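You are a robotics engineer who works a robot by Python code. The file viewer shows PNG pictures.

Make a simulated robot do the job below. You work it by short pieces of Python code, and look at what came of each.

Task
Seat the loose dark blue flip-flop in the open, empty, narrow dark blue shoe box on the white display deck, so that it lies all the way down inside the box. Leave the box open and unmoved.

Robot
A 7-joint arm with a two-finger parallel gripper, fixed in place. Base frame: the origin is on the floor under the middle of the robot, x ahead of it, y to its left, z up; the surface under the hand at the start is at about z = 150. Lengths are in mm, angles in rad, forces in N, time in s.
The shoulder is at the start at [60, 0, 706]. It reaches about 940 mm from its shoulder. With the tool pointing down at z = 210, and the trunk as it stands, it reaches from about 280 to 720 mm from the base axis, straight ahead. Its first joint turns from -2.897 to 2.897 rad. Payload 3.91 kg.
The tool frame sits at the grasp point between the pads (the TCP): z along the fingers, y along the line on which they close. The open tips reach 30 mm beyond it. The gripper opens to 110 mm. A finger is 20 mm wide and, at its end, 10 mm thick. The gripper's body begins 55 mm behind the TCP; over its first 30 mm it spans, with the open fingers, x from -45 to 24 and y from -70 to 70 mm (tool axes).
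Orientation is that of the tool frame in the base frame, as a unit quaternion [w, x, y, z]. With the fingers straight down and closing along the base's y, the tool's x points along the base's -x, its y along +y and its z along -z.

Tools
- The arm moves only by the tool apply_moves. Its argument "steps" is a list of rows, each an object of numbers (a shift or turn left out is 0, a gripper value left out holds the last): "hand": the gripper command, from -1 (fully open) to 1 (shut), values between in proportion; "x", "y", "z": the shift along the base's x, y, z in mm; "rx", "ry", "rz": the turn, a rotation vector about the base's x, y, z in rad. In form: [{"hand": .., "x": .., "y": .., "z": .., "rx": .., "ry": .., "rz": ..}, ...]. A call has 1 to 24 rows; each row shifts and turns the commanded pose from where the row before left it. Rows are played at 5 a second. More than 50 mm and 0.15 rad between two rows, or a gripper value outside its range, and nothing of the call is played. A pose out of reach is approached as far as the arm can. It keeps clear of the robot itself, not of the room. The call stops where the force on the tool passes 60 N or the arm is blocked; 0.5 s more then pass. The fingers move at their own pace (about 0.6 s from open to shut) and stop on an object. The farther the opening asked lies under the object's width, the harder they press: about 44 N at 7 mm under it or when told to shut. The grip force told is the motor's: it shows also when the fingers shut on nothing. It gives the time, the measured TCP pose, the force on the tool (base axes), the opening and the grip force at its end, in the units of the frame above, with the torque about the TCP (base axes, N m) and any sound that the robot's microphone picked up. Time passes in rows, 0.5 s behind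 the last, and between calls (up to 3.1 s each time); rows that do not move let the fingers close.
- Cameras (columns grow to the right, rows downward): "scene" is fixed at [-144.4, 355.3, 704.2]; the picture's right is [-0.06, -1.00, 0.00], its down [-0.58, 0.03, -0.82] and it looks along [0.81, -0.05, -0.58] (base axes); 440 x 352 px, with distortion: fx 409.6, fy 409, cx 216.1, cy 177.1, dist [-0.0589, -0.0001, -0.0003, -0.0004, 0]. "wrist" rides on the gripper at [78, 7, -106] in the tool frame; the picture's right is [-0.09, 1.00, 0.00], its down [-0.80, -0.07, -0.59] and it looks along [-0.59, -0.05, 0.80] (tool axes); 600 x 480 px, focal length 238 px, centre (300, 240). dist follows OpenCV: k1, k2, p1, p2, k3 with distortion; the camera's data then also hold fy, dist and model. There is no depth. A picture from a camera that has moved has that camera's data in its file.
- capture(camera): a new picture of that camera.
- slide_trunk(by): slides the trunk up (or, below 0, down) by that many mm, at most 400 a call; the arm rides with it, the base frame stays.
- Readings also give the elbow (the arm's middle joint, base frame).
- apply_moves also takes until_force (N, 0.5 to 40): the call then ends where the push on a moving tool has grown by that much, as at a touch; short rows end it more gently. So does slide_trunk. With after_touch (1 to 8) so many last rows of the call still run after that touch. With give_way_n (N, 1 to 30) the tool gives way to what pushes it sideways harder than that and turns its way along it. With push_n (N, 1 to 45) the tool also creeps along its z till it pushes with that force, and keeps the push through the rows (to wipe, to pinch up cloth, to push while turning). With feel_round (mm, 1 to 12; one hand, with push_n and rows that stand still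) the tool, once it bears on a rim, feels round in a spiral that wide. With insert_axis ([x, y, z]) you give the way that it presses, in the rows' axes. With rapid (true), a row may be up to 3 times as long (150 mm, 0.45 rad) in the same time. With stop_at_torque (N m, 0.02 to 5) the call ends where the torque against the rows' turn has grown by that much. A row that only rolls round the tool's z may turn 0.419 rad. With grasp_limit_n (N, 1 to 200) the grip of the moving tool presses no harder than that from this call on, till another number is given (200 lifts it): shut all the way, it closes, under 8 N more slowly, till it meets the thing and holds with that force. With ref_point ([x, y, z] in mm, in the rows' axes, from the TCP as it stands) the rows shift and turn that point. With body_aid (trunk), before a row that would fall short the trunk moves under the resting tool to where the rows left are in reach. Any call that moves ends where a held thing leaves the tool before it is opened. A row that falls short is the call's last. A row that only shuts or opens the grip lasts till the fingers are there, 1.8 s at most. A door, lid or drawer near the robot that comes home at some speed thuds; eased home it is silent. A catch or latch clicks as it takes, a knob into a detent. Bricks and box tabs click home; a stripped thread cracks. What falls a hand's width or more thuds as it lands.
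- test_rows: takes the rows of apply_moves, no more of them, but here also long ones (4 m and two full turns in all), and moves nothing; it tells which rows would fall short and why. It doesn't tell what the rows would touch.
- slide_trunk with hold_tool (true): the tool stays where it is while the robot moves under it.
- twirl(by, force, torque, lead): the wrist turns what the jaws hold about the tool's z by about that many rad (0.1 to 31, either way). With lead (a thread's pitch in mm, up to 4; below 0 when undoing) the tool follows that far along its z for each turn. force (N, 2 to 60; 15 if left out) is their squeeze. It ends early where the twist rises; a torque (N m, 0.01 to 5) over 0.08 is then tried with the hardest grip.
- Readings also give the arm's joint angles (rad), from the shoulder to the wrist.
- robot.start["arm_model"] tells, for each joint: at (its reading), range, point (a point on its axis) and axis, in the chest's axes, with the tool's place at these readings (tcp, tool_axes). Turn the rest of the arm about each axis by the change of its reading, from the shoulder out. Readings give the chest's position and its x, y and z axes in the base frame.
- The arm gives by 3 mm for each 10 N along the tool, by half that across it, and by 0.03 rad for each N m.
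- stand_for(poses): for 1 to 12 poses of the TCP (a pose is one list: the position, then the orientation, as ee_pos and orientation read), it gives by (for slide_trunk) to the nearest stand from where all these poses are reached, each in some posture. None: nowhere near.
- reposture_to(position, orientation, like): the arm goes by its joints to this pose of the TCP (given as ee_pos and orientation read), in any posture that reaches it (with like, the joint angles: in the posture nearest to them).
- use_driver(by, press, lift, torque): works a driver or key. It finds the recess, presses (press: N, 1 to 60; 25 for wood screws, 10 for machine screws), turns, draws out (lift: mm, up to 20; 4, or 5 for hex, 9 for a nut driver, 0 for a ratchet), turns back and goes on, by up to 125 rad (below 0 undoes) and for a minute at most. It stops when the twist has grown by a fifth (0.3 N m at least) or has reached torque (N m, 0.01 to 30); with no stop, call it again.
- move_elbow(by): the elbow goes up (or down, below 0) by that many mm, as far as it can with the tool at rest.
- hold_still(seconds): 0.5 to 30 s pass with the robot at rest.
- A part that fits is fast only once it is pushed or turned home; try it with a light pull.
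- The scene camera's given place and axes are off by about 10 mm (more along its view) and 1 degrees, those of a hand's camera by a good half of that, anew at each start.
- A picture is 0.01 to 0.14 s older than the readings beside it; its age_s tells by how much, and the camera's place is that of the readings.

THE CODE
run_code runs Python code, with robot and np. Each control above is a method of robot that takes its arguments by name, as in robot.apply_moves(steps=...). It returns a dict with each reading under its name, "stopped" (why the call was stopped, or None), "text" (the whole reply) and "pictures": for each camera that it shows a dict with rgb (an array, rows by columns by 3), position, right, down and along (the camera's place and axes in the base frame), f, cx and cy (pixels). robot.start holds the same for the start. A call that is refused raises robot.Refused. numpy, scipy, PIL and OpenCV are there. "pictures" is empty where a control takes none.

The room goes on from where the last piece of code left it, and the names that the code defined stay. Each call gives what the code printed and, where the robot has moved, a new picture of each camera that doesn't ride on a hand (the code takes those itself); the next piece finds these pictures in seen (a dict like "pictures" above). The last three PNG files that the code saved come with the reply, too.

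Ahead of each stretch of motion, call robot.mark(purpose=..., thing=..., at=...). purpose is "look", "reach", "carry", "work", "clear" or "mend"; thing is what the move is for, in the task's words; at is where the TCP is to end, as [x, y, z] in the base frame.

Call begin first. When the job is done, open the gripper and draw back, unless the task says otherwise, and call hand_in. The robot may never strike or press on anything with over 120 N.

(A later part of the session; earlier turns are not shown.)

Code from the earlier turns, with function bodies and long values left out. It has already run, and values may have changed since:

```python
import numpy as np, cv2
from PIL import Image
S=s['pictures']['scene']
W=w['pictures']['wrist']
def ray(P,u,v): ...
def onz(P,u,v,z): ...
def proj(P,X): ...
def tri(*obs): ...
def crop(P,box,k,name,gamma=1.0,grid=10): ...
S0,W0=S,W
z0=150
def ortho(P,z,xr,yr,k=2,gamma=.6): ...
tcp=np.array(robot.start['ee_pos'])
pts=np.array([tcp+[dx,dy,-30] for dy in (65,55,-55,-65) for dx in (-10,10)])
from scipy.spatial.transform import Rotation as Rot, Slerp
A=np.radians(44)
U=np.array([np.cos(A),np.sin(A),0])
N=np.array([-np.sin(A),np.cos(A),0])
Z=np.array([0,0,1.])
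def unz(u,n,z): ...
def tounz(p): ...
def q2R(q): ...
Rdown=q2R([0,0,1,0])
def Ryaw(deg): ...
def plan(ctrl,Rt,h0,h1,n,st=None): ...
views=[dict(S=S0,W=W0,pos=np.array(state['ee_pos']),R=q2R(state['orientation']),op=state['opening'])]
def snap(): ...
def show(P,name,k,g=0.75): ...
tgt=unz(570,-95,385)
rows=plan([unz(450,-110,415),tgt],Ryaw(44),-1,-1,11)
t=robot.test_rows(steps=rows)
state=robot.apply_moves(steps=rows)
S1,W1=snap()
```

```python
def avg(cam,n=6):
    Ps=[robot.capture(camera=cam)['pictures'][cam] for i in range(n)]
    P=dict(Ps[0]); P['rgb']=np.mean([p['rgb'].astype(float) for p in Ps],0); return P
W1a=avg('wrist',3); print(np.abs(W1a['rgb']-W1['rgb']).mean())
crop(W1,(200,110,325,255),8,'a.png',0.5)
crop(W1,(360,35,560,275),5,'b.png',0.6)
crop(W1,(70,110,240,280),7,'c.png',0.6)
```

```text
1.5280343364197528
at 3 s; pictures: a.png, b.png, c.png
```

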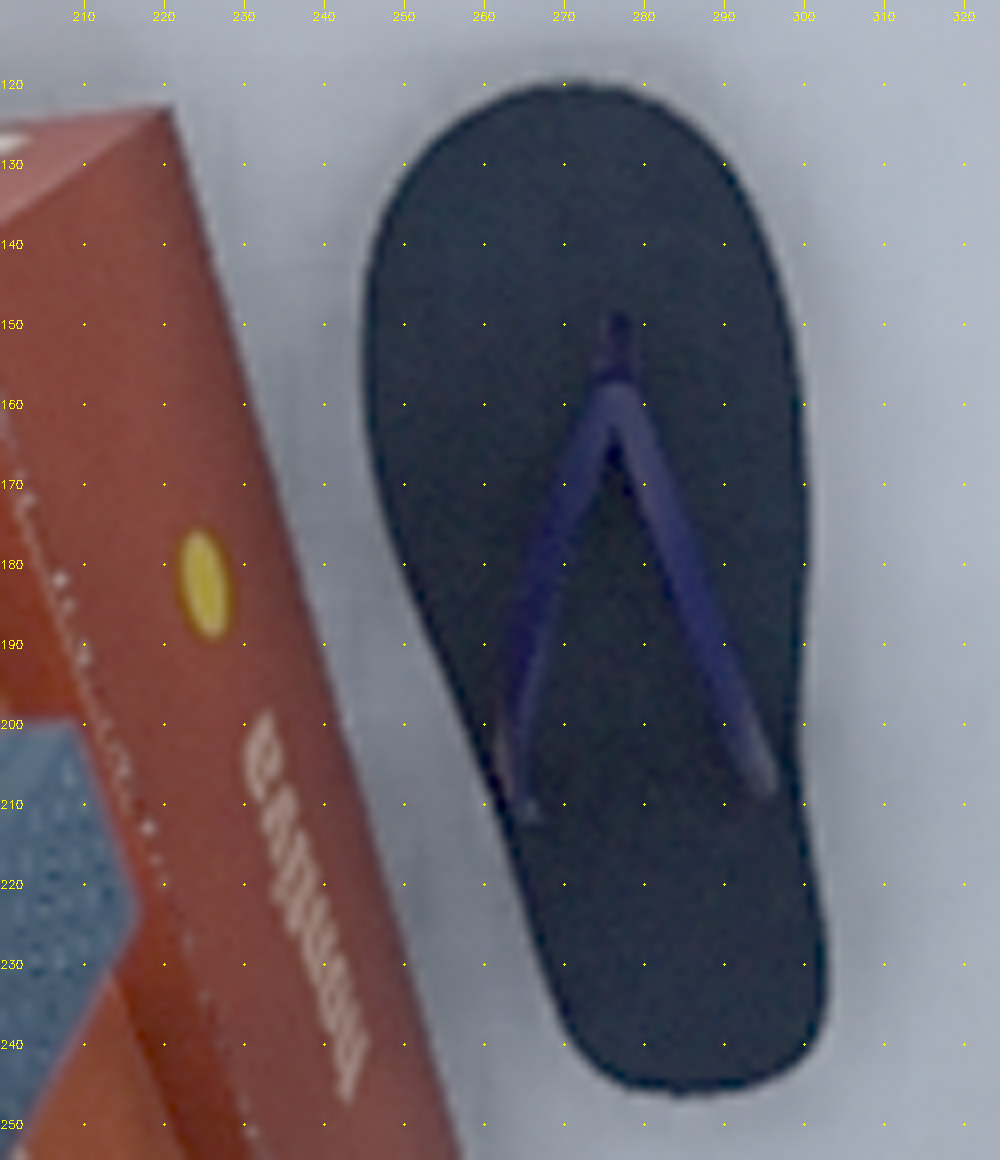

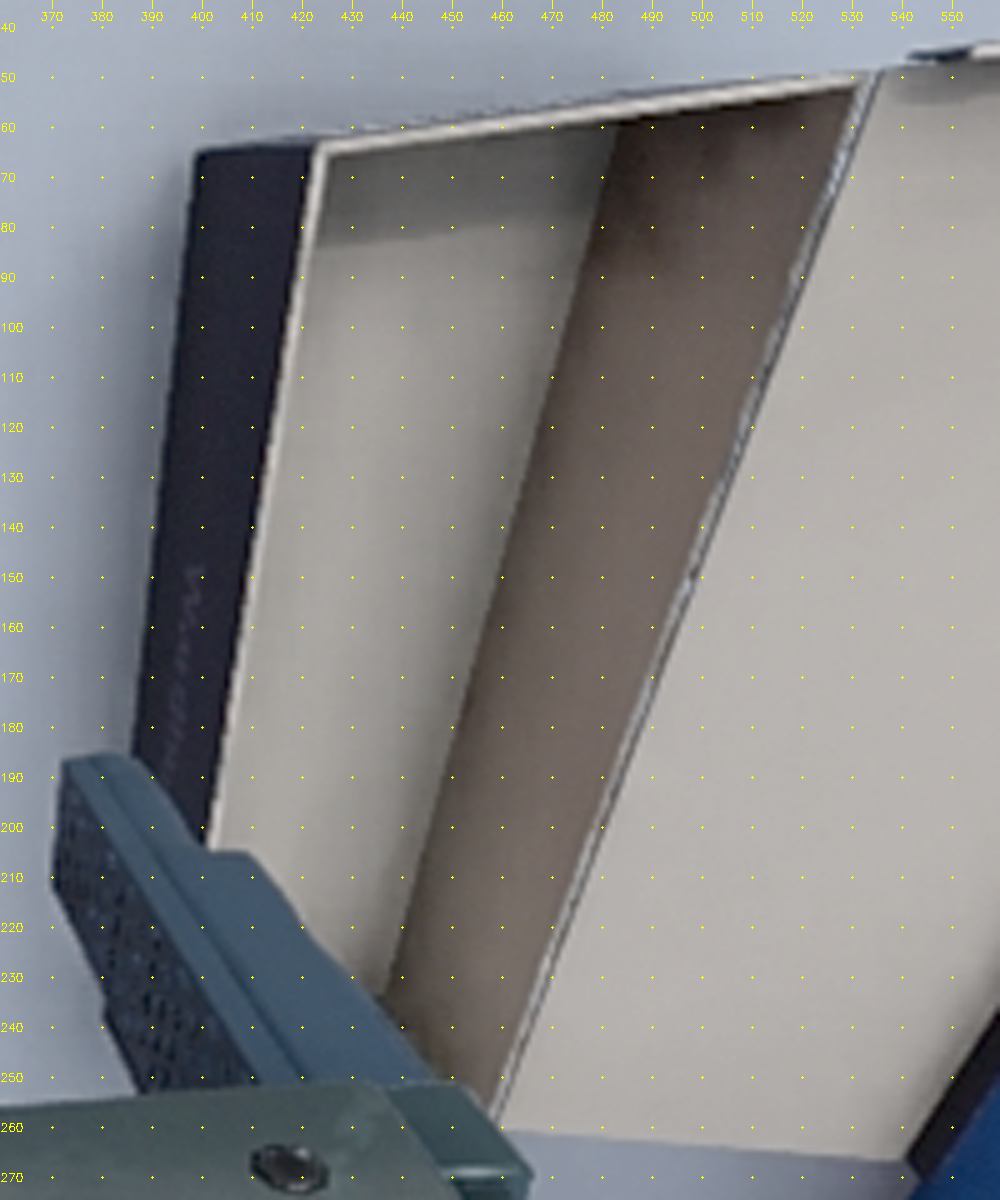

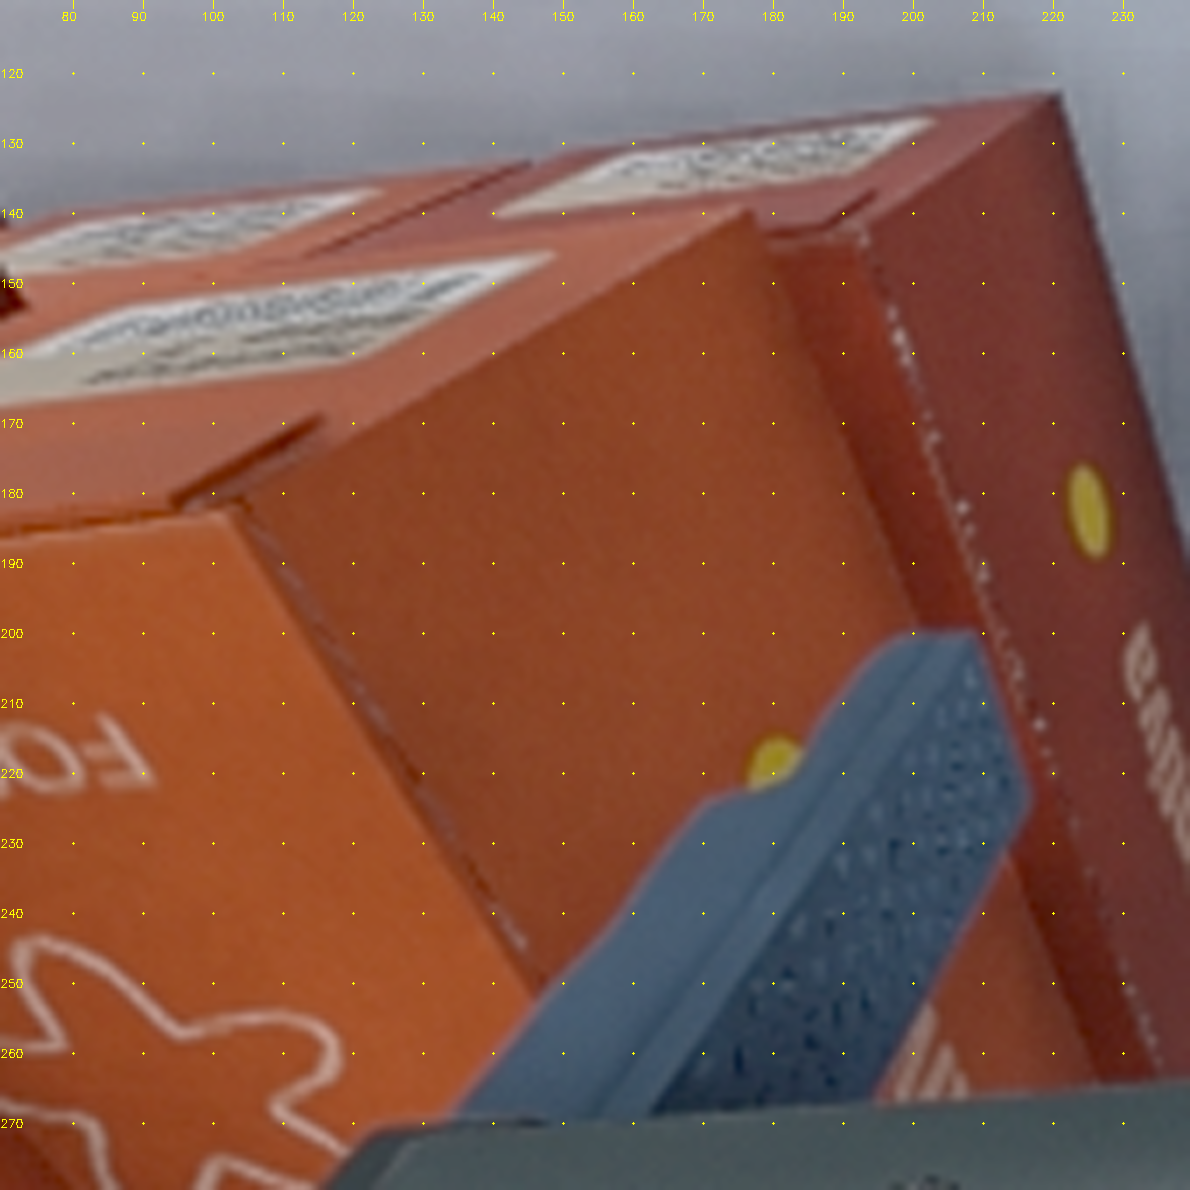

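```python
crop(S1,(160,50,270,160),10,'a.png',0.7)
crop(S0,(160,60,300,215),8,'b.png',0.7)
crop(W0,(335,105,595,345),5,'c.png',0.7)
```

```text
at 3 s; pictures: a.png, b.png, c.png
```

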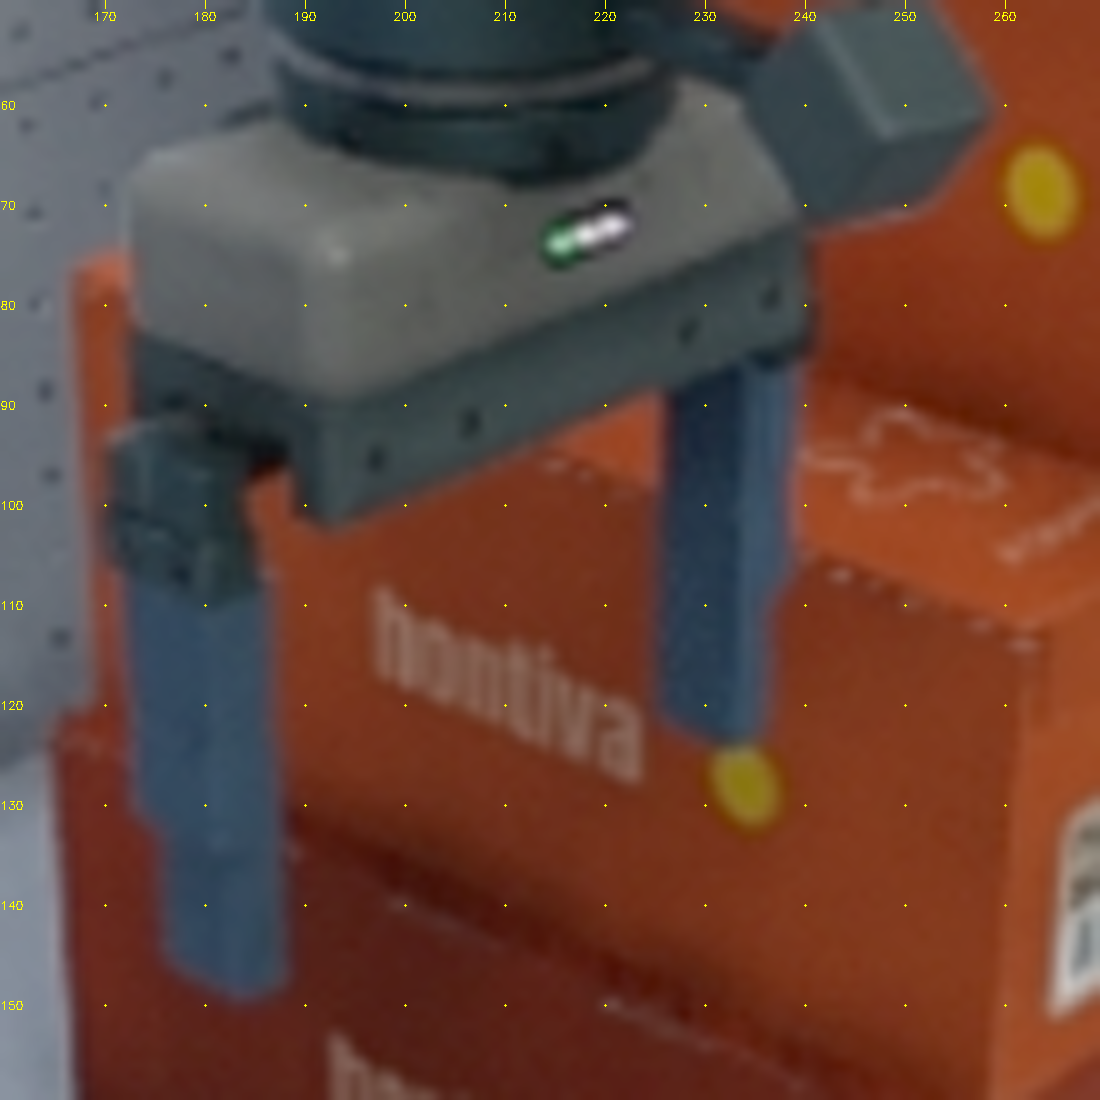

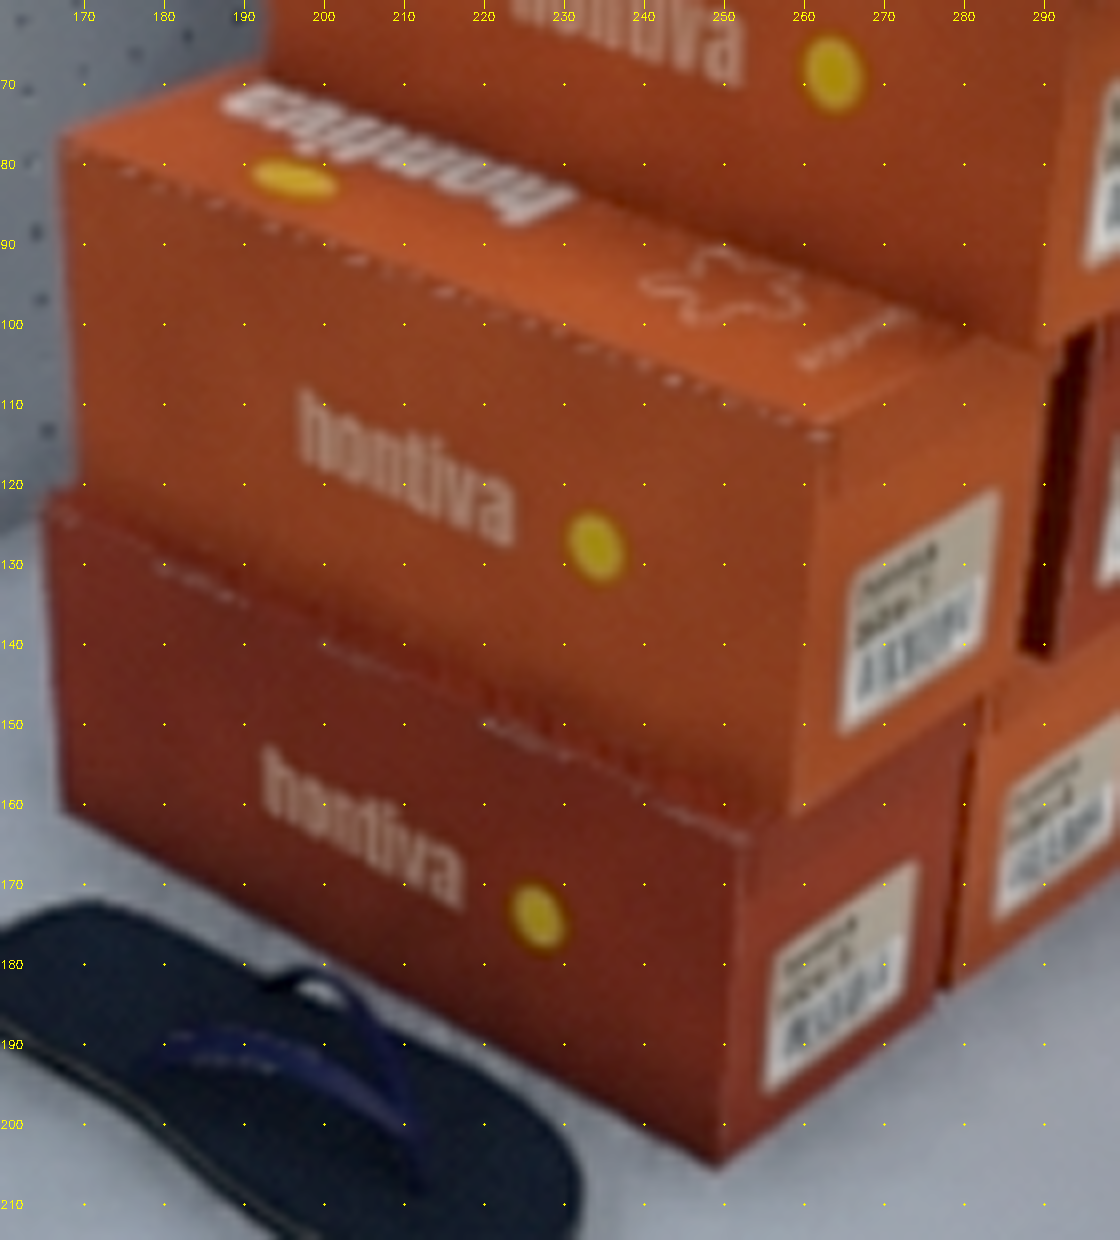

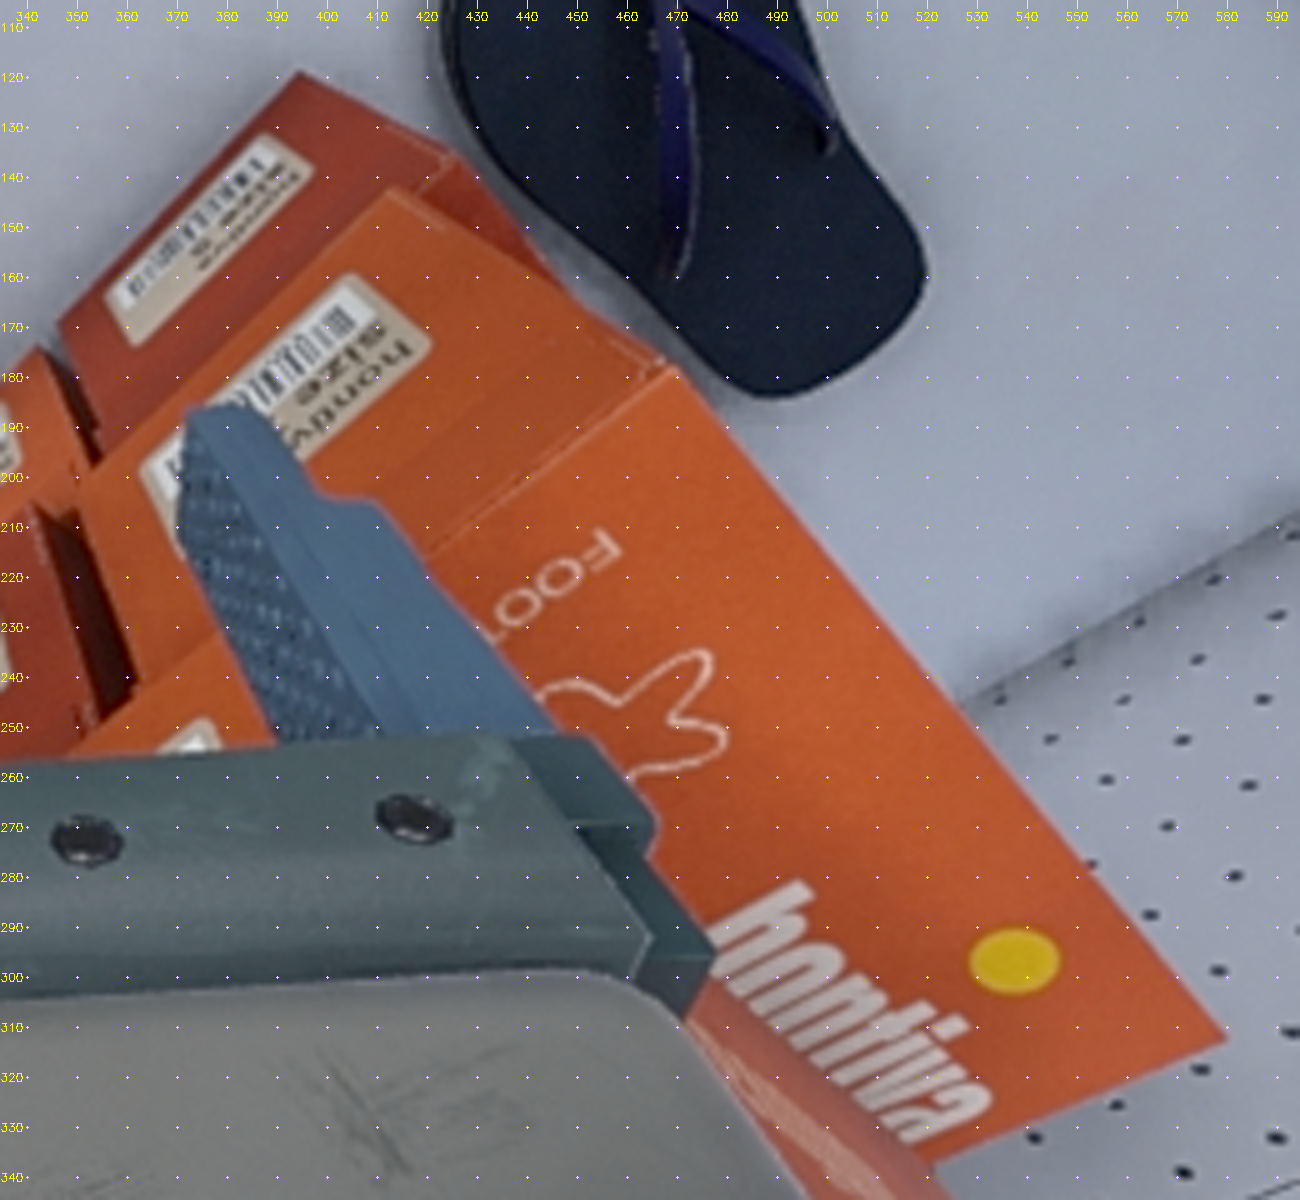

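```python
from scipy.optimize import least_squares
world={
 'o1':{'S':(249.2,205.7),0:(394.6,118.5),1:(221,122.6)},
 'o1r':{'S':(276.2,185.5),0:(346,169.5)},
 'l1bl':{'S':(254.8,196.5),0:(387.5,130.6),1:(204,126.2)},
 'l1tr':{'S':(274.3,166.6),0:(361.5,174.5),1:(139,140.6)},
 'l2bl':{'S':(264.3,151.8),0:(404.8,158.7),1:(150,145.3)},
 'l2tl':{'S':(265.8,131.3),0:(421.5,173.5),1:(120.5,161.3)},
 'o2b':{'S':(258.5,162),0:(412.7,141.8),1:(177,139)},
 'd1':{'S':(226.8,174),1:(225.2,182.6)},
 'd2':{'S':(234,127.8),1:(181.3,221.5)},
 'd3':{'S':(196.4,81.8),0:(537.4,296.8)},
 'o2far':{'S':(166.8,76.3),0:(580.3,312.5)},
 'F':{0:(459,214.3),1:(91.7,221.7)},
 'F2':{0:(455,210.3),1:(84,211.7)},
 'star1':{0:(458.8,245.3),1:(95.3,257)},
 'star2':{0:(468.5,248.5),1:(108.7,267.7)},
 'post':{'S':(211.7,208),0:(458.5,98.5),1:(276.7,150)},
 'bxb':{'S':(184,277),1:(398.7,64.7)},
 'bxt1':{'S':(182.3,248.8),1:(422.3,62.6)},
 'bxt2':{'S':(134,284.7),1:(533,49)},
 'bxt3':{'S':(47.7,208),1:(458,260)},
}
toolp={
 's1':({'W':(417.5,268.3),0:(324.3,53.5),1:(197.1,95.3)},(24,48,-61),(1.5,50,50)),
 's2':({'W':(352,272.8),0:(336.5,53.4),1:(206.7,91.7)},(24,26,-61),(1.5,50,50)),
 's3':({'W':(199.7,283),0:(365.7,53.5),1:(228.3,82.6)},(24,-26,-61),(1.5,50,50)),
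 's4':({'W':(140,287),0:(377.8,53.6),1:(236.6,79.2)},(24,-48,-61),(1.5,50,50)),
 'led':({'W':(292.6,343),0:(350.5,39.3),1:(215.6,73.7)},(24,8,-90),(50,50,50)),
 'tL1':({'W':(372,186.3),0:(309,101.8)},(10,55,30),(1,.4,1)),
 'tL2':({'W':(370,211.5)},(-10,55,30),(1,.4,1)),
 'tR1':({'W':(209,199.7),0:(369,101),1:(232.5,124.2)},(10,-55,30),(1,.4,1)),
 'tR2':({'W':(217,224),0:(365.7,96.5),1:(225.5,120.7)},(-10,-55,30),(1,.4,1)),
}
def corrS(p):
    P=dict(S0); R=Rot.from_rotvec(p[3:6]); P['position']=S0['position']+p[:3]
    for k in('right','down','along'): P[k]=R.apply(S0[k])
    return P
def corrW(p,v):
    Wv=v['W']; P=dict(Wv); R=Rot.from_rotvec(v['R'].apply(p[9:12])); P['position']=Wv['position']+v['R'].apply(p[6:9])
    for k in('right','down','along'): P[k]=R.apply(Wv[k])
    P['cx']=299.5;P['cy']=239.5
    return P
def BA(verbose=True):
    wk=list(world); tk=list(toolp)
    x0=[np.zeros(12)]
    for k in wk: x0.append(tri(*[((S0 if c=='S' else views[c]['W']),*uv) for c,uv in world[k].items()])[0])
    for k in tk: x0.append(np.array(toolp[k][1],float))
    x0=np.concatenate(x0)
    def res(x,names=None):
        Sc=corrS(x); Ws=[corrW(x,v) for v in views]
        r=[x[:3]/10,x[3:6]/.015,x[6:9]/5,x[9:12]/.01]
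        X=x[12:].reshape(-1,3)
        for i,k in enumerate(wk):
            for c,uv in world[k].items():
                e=proj(Sc if c=='S' else Ws[c],X[i])[0]-uv; r.append(e/.5)
                if names is not None: names.append((k,c,e.round(1)))
        r.append(np.array([X[wk.index('o1')][2]-X[wk.index('bxb')][2],X[wk.index('o1')][2]-X[wk.index('o1r')][2],X[wk.index('bxt1')][2]-X[wk.index('bxt3')][2]])/1.)
        for j,k in enumerate(tk):
            t=X[len(wk)+j]; r.append((t-toolp[k][1])/toolp[k][2])
            for c,uv in toolp[k][0].items():
                v=views[0 if c=='W' else c]; Xw=v['pos']+v['R'].apply(t)
                e=proj(Ws[0] if c=='W' else Sc,Xw)[0]-uv; r.append(e/.5)
                if names is not None: names.append((k,c,e.round(1)))
        return np.concatenate(r)
    sol=least_squares(res,x0,loss='soft_l1',x_scale='jac'); x=sol.x
    nm=[];res(x,nm)
    sd=np.sqrt(np.diag(np.linalg.inv(sol.jac.T@sol.jac)))
    if verbose:
        print('scene',x[:3].round(1),np.degrees(x[3:6]).round(2),'wrist',x[6:9].round(1),np.degrees(x[9:12]).round(2),'cost',sol.cost)
        print([n for n in nm if np.abs(n[2]).max()>.7])
        X=x[12:].reshape(-1,3); SD=sd[12:].reshape(-1,3)
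        for i,k in enumerate(wk): print(k,tounz(X[i]).round(1),SD[i].round(1))
        for j,k in enumerate(tk): print(k,X[len(wk)+j].round(1))
    return x[:12]
cal=BA()
```

```text
scene [-5.2 -3.7  6.7] [-0.65  0.45  0.11] wrist [ -1.7   5.2 -10.3] [-0.08  0.76  0.56] cost 19.047716431814806
[('d2', 'S', array([0.8, 0. ]))]
o1 [ 542.5 -194.9  146.5] [1.5 1.  1.9]
o1r [ 544.  -295.7  146.4] [2.  1.2 2.1]
l1bl [ 542.3 -213.4  161.8] [1.6 1.  2.1]
l1tr [ 543.4 -277.6  207.8] [1.6 1.  1.7]
l2bl [ 537.8 -226.6  272.2] [1.1 0.7 1.3]
l2tl [ 538.4 -226.8  317.7] [0.9 0.7 1.2]
o2b [ 537.9 -208.3  254.9] [1.1 0.8 1.5]
d1 [ 607.7 -194.   199.2] [2.3 1.1 2.8]
d2 [ 599.4 -204.4  311.9] [2.5 0.8 2.5]
d3 [ 729.  -225.8  365.6] [1.8 1.6 1.5]
o2far [ 799.  -203.4  364.9] [2.  1.9 1.7]
F [ 563.1 -229.5  366.6] [1.  0.6 1. ]
F2 [ 555.4 -229.5  367.3] [0.9 0.6 1. ]
star1 [ 593.1 -246.   366.6] [1.1 0.7 1.1]
star2 [ 604.2 -242.1  366.4] [1.1 0.7 1.1]
post [ 583.7 -123.2  159.9] [1.5 1.2 2.2]
bxb [501.9  37.6 146.3] [1.  1.  1.9]
bxt1 [501.3  36.9 216.8] [0.8 0.8 1.5]
bxt2 [501.1 139.5 215.2] [1.1 1.  1.5]
bxt3 [761.1 140.7 217.4] [1.6 2.8 1.7]
s1 [ 23.2  45.9 -62.8]
s2 [ 23.3  25.4 -62.9]
s3 [ 23.7 -24.4 -63.2]
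s4 [ 23.5 -45.2 -63. ]
led [ 25.2   7.1 -87. ]
tL1 [ 9.8 55.3 30.4]
tL2 [-9.2 55.2 30. ]
tR1 [ 10.6 -55.1  30. ]
tR2 [ -8.8 -55.4  29.8]
at 3 s; pictures: none, as the robot has not moved
```

```python
Sc=corrS(cal); Wc=[corrW(cal,v) for v in views]
def orthoU(P,z,ur,nr,k=4,gamma=.5,g=20):
    us=np.arange(ur[1],ur[0],-1/k); ns=np.arange(nr[1],nr[0],-1/k)
    Nn,Uu=np.meshgrid(ns,us)
    X=Uu.reshape(-1,1)*U+Nn.reshape(-1,1)*N+z*Z
    uv=proj(P,X).astype(np.float32)
    a=cv2.remap((255*(P['rgb']/255.)**gamma).astype(np.uint8),uv[:,0].reshape(Uu.shape),uv[:,1].reshape(Uu.shape),cv2.INTER_CUBIC)
    for u in range((ur[0]//g+1)*g,ur[1],g):
        r=int((ur[1]-u)*k); cv2.putText(a,'%d'%u,(0,r+4),0,.4,(255,255,0),1)
        for n in range((nr[0]//g+1)*g,nr[1],g):
            c=int((nr[1]-n)*k); cv2.circle(a,(c,r),1,(255,255,0),-1); cv2.putText(a,'%d'%n,(c-14,12),0,.4,(255,255,0),1)
    return a
Image.fromarray(np.hstack([orthoU(P,160,(520,770),(-180,-70)) for P in (Sc,Wc[0],Wc[1])])).save('a.png')
# strap centre lines: W1 points, matched on scene / W0 polylines
def match(P1,pts,P2,poly):
    poly=np.array(poly,float); t=np.linspace(0,len(poly)-1,200)
    pp=np.c_[np.interp(t,range(len(poly)),poly[:,0]),np.interp(t,range(len(poly)),poly[:,1])]
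    out=[]
    for p in pts:
        zs=np.arange(150,215,.25); X=np.array([onz(P1,*p,z) for z in zs]); uv=proj(P2,X)
        d=np.linalg.norm(uv[:,None]-pp[None],axis=2).min(1); i=d.argmin(); out.append(list(tounz(X[i]).round(1))+[round(d[i],1)])
    return np.array(out)
L1=[(277,160),(281.5,170),(285,180),(288.5,190),(292,200),(295,208)]
R1=[(276,160),(271.5,170),(267.7,180),(265.3,190),(263.7,200),(265,211)]
print(match(Wc[1],L1,Sc,[(211,201),(205,197),(200,193.7),(195,191.5),(190,190.3),(185,190),(180,191),(177.5,193)]))
print(match(Wc[1],L1,Wc[0],[(468,102),(480,109),(490,116),(497,123),(500.5,130),(499.5,135)]))
print(match(Wc[1],R1,Sc,[(211,201),(209.3,194),(206.5,188),(203,183.5),(199,181.5),(195,182),(192.5,183)]))
print(match(Wc[1],R1,Wc[0],[(468,102),(469,115),(470,130),(470.7,145),(469.5,156),(468,160)]))
g=W1['rgb'].mean(2); m=(g<55).astype(np.uint8); n_,lab=cv2.connectedComponents(m); m=(lab==lab[140,270]).astype(np.uint8)
big=cv2.resize(g.astype(np.float32),None,fx=4,fy=4,interpolation=cv2.INTER_CUBIC)
mm=((big<60)&(cv2.resize(cv2.dilate(m,np.ones((5,5))),None,fx=4,fy=4,interpolation=0)>0)).astype(np.uint8)
mm[:, :243*4]=0; mm[248*4:]=0
c=max(cv2.findContours(mm,cv2.RETR_EXTERNAL,cv2.CHAIN_APPROX_NONE)[0],key=len)[:,0]/4-.375
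sole=tounz(np.array([onz(Wc[1],*p,159) for p in c]))
print(sole.min(0),sole.max(0))
for u in range(545,750,12):
    q=sole[np.abs(sole[:,0]-u)<1]
    if len(q): print(u,q[:,1].min().round(1),q[:,1].max().round(1))
M=cv2.moments(sole[:,:2].astype(np.float32)); print('centroid',M['m10']/M['m00'],M['m01']/M['m00'])
```

```text
[[ 5.913e+02 -1.227e+02  1.775e+02  1.000e-01]
 [ 6.034e+02 -1.179e+02  1.840e+02  1.000e-01]
 [ 6.167e+02 -1.147e+02  1.872e+02  0.000e+00]
 [ 6.325e+02 -1.119e+02  1.860e+02  1.000e-01]
 [ 6.524e+02 -1.095e+02  1.782e+02  1.000e-01]
 [ 6.762e+02 -1.080e+02  1.595e+02  8.000e-01]]
[[ 5.905e+02 -1.224e+02  1.800e+02  1.000e-01]
 [ 6.042e+02 -1.182e+02  1.815e+02  1.000e-01]
 [ 6.179e+02 -1.151e+02  1.842e+02  1.000e-01]
 [ 6.333e+02 -1.121e+02  1.842e+02  1.000e-01]
 [ 6.525e+02 -1.095e+02  1.780e+02  1.000e-01]
 [ 6.752e+02 -1.078e+02  1.612e+02  1.000e-01]]
[[ 589.8 -123.5  182.     0. ]
 [ 601.6 -131.3  185.2    0. ]
 [ 614.8 -138.9  186.     0. ]
 [ 629.3 -145.   185.8    0. ]
 [ 647.3 -151.5  180.     0. ]
 [ 676.7 -157.5  159.5    0. ]]
[[ 5.908e+02 -1.240e+02  1.785e+02  2.000e-01]
 [ 6.021e+02 -1.315e+02  1.838e+02  2.000e-01]
 [ 6.144e+02 -1.387e+02  1.870e+02  2.000e-01]
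 [ 6.290e+02 -1.448e+02  1.865e+02  1.000e-01]
 [ 6.465e+02 -1.511e+02  1.818e+02  1.000e-01]
 [ 6.757e+02 -1.571e+02  1.615e+02  5.000e-01]]
[ 543.62719909 -177.49587366  159.        ] [754.33952342 -91.74466632 159.        ]
545 -139.5 -115.2
557 -158.1 -101.2
569 -165.7 -95.8
581 -169.7 -93.2
593 -172.0 -92.0
605 -173.4 -92.1
617 -177.5 -92.5
629 -175.6 -93.7
641 -169.8 -95.6
653 -168.6 -97.2
665 -170.9 -98.4
677 -169.8 -99.2
689 -170.8 -99.1
701 -170.4 -98.6
713 -166.8 -98.0
725 -160.9 -98.7
737 -158.5 -101.2
749 -150.5 -109.5
centroid 646.1002820091109 -132.22277664331537
at 3 s; pictures: a.png
```

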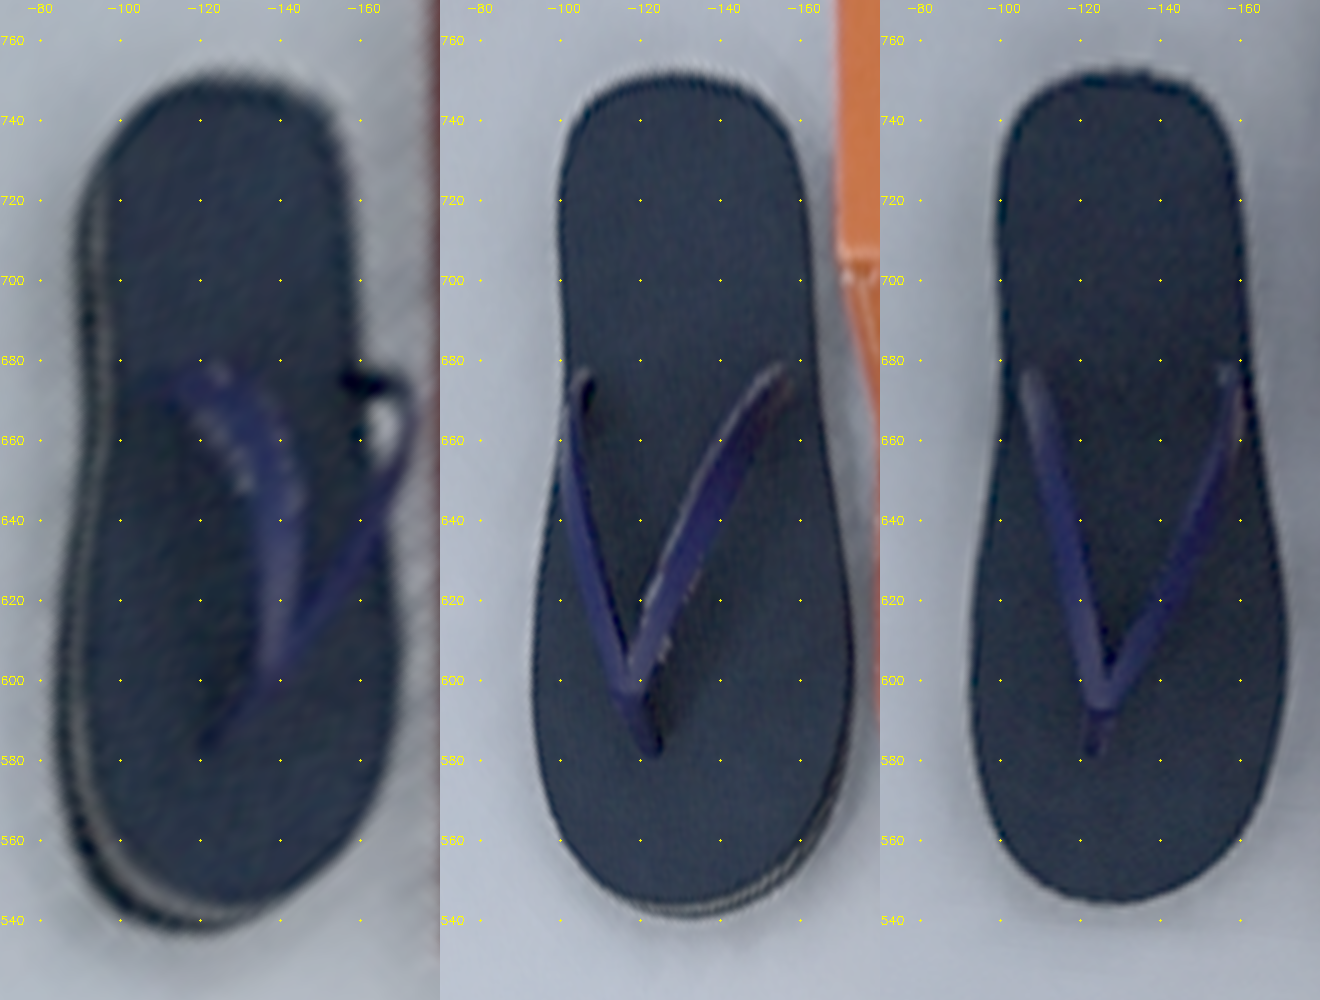

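```python
v=views[1]
def toolplane(u_,v_,x):
    o,d=ray(Wc[1],u_,v_); o=v['R'].inv().apply(o-v['pos']); d=v['R'].inv().apply(d); return (o+d*(x-o[0])/d[0]).round(1)
ext=[toolplane(*p,23.5) for p in [(435,251),(464,292),(125,271),(95,313),(524,385),(28,415)]]
print(ext)
assert max(abs(e[1]) for e in ext)<66
tgt=unz(632,-127,250)
rows=plan([unz(622,-118,330),tgt],Ryaw(44),-1,-0.17,8)
t=robot.test_rows(steps=rows); print(t['text'])
assert 'every row' in t['text']
robot.mark(purpose='reach',thing='dark blue flip-flop',at=tgt.round(1).tolist())
state=robot.apply_moves(steps=rows); print(state['text'],tounz(state['ee_pos']))
S2,W2=snap(); show(S2,'a.png',3); show(W2,'b.png',2,.6)
```

```text
[array([ 23.5,  51.7, -56.5]), array([ 23.5,  51.4, -74.1]), array([ 23.5, -55.7, -55.1]), array([ 23.5, -53.7, -73.3]), array([ 23.5,  49.9, -97.1]), array([ 23.5, -49.5, -98.9])]
every row is in reach
time_s: 4.8
ee_pos: [541.9, 348.0, 248.0]
orientation: [0.002, -0.378, 0.926, -0.001]
wrist_force: [0.3, 0.3, -0.3]
moment: [-0.02, 0.01, 0.01]
opening: 64.3
grip_force: 0.1
joint angles: [-0.572, 1.401, 0.093, 1.203, -0.185, 0.541, -0.028]
elbow: [380.4, 206.8, 736.0]
joints allow a turn about the tool's z of: [3.665, -3.491]
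trunk travel left (down, up): [-151.0, 459.0]
chest position: [-0.7, -0.0, 706.4]
chest axes: [[1.0, 0.0, -0.0001], [0.0, 1.0, -0.0003], [0.0001, 0.0003, 1.0]] [ 631.55135072 -126.10512043  248.        ]
at 5 s; pictures: scene, a.png, b.png
```

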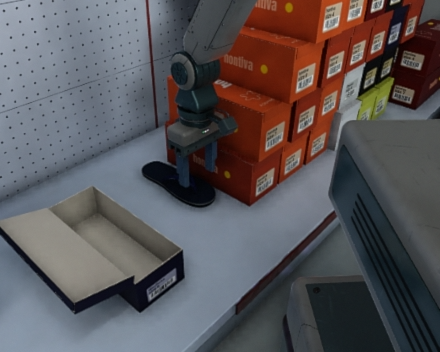

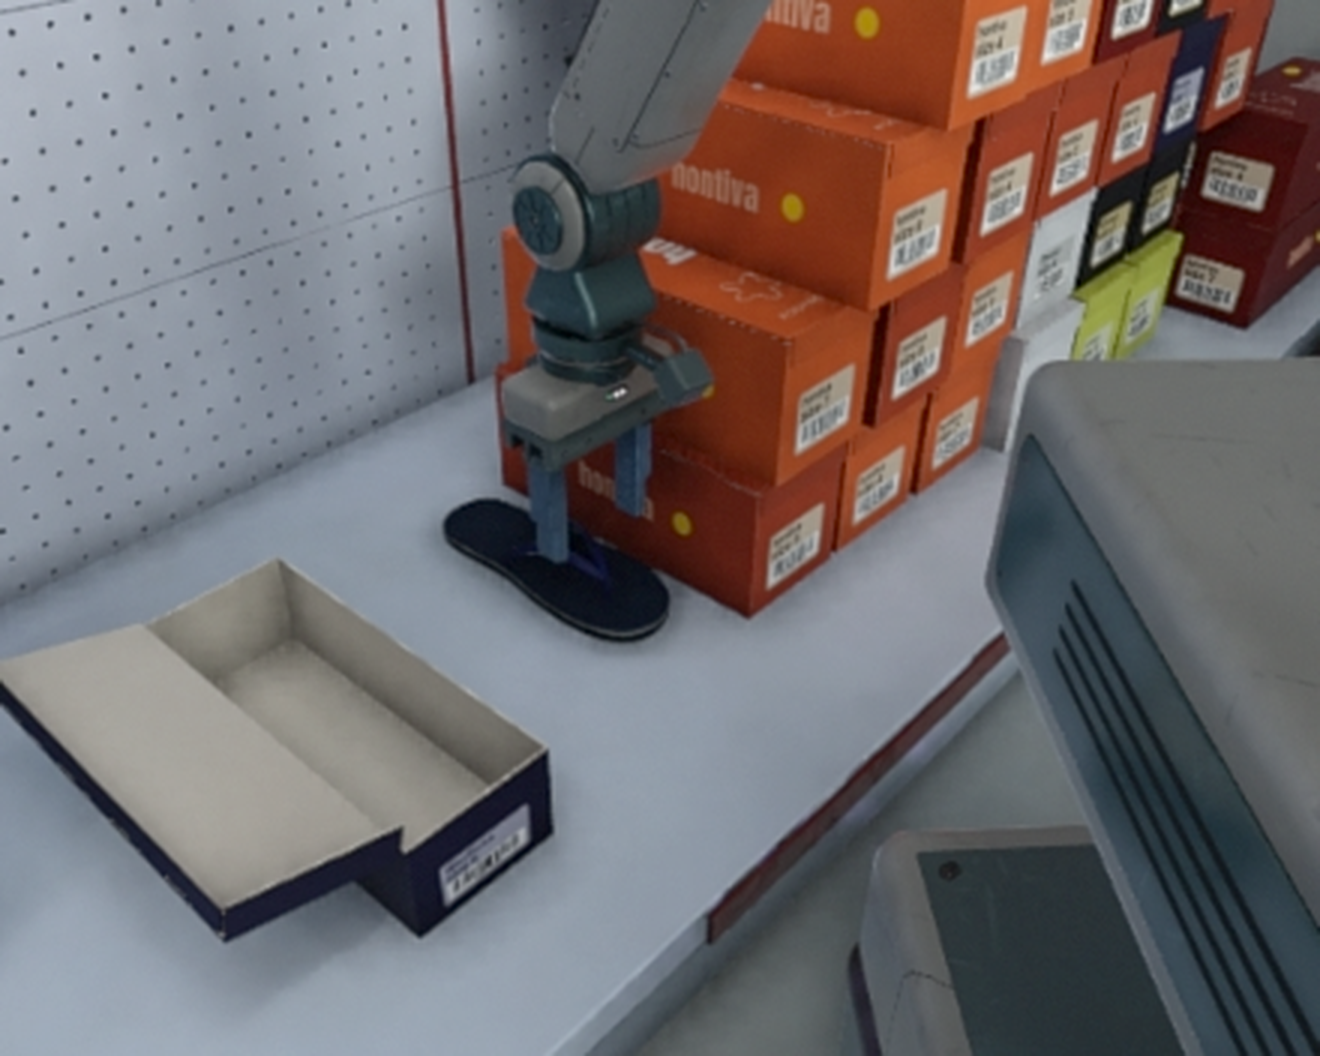

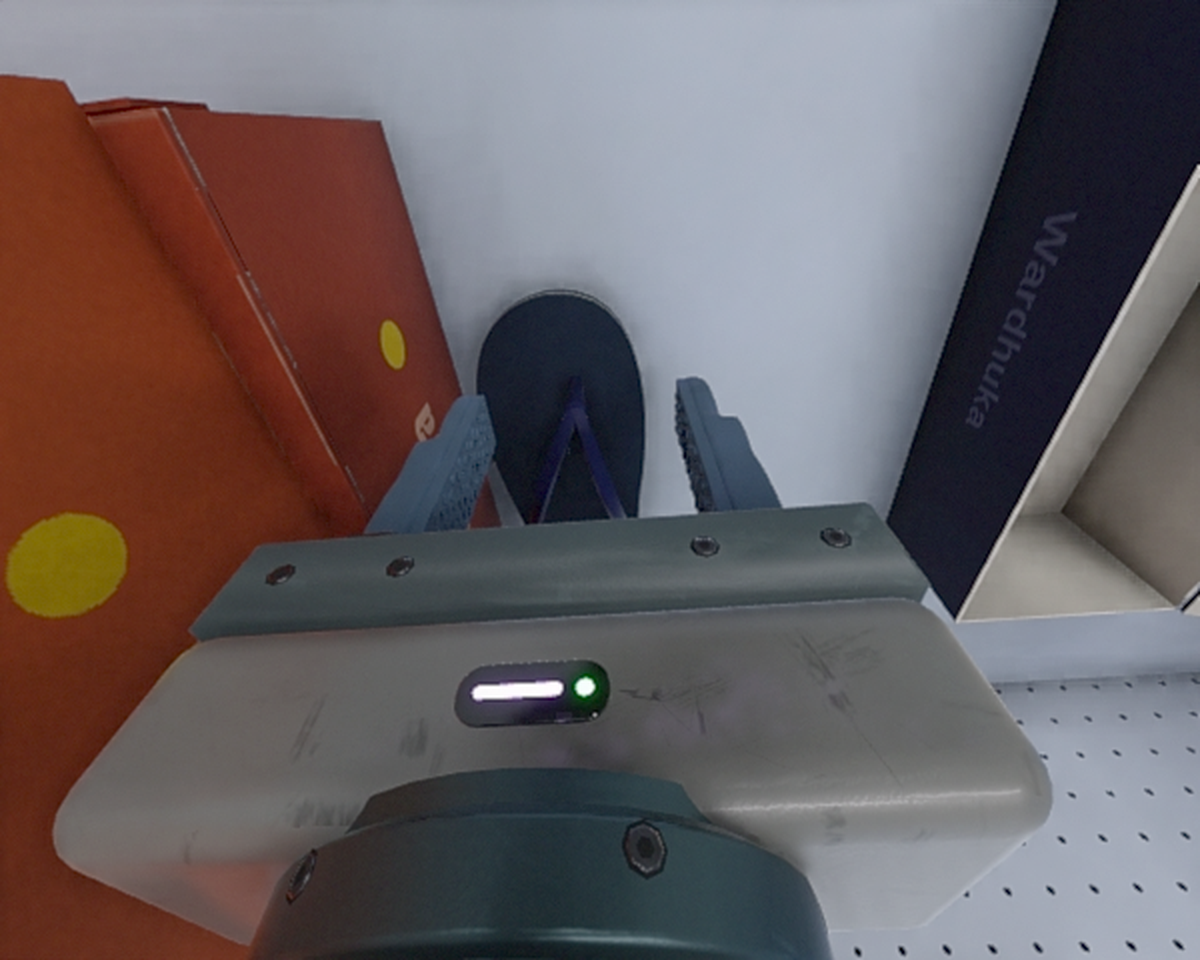

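```python
S2b=robot.capture(camera='scene')['pictures']['scene']; W2b=robot.capture(camera='wrist')['pictures']['wrist']
d=np.abs(cv2.GaussianBlur(W2b['rgb'].astype(np.float32),(5,5),0)-cv2.GaussianBlur(W2['rgb'].astype(np.float32),(5,5),0)).max(2); print('wrist change',d.max(),(d>20).sum())
Sc=corrS(cal); Sc['rgb']=S2b['rgb']; Wc2=corrW(cal,views[2]); Wc2['rgb']=W2b['rgb']
Sold=corrS(cal)
Image.fromarray(np.hstack([orthoU(P,160,(530,820),(-185,-70),k=3.5) for P in (Sold,Sc,Wc2)])).save('a.png')
crop(W2b,(180,50,370,270),5,'b.png',.5)
crop(W2b,(430,190,600,330),7,'c.png',.6)
```

```text
wrist change 31.480469 14148
at 5 s; pictures: a.png, b.png, c.png
```

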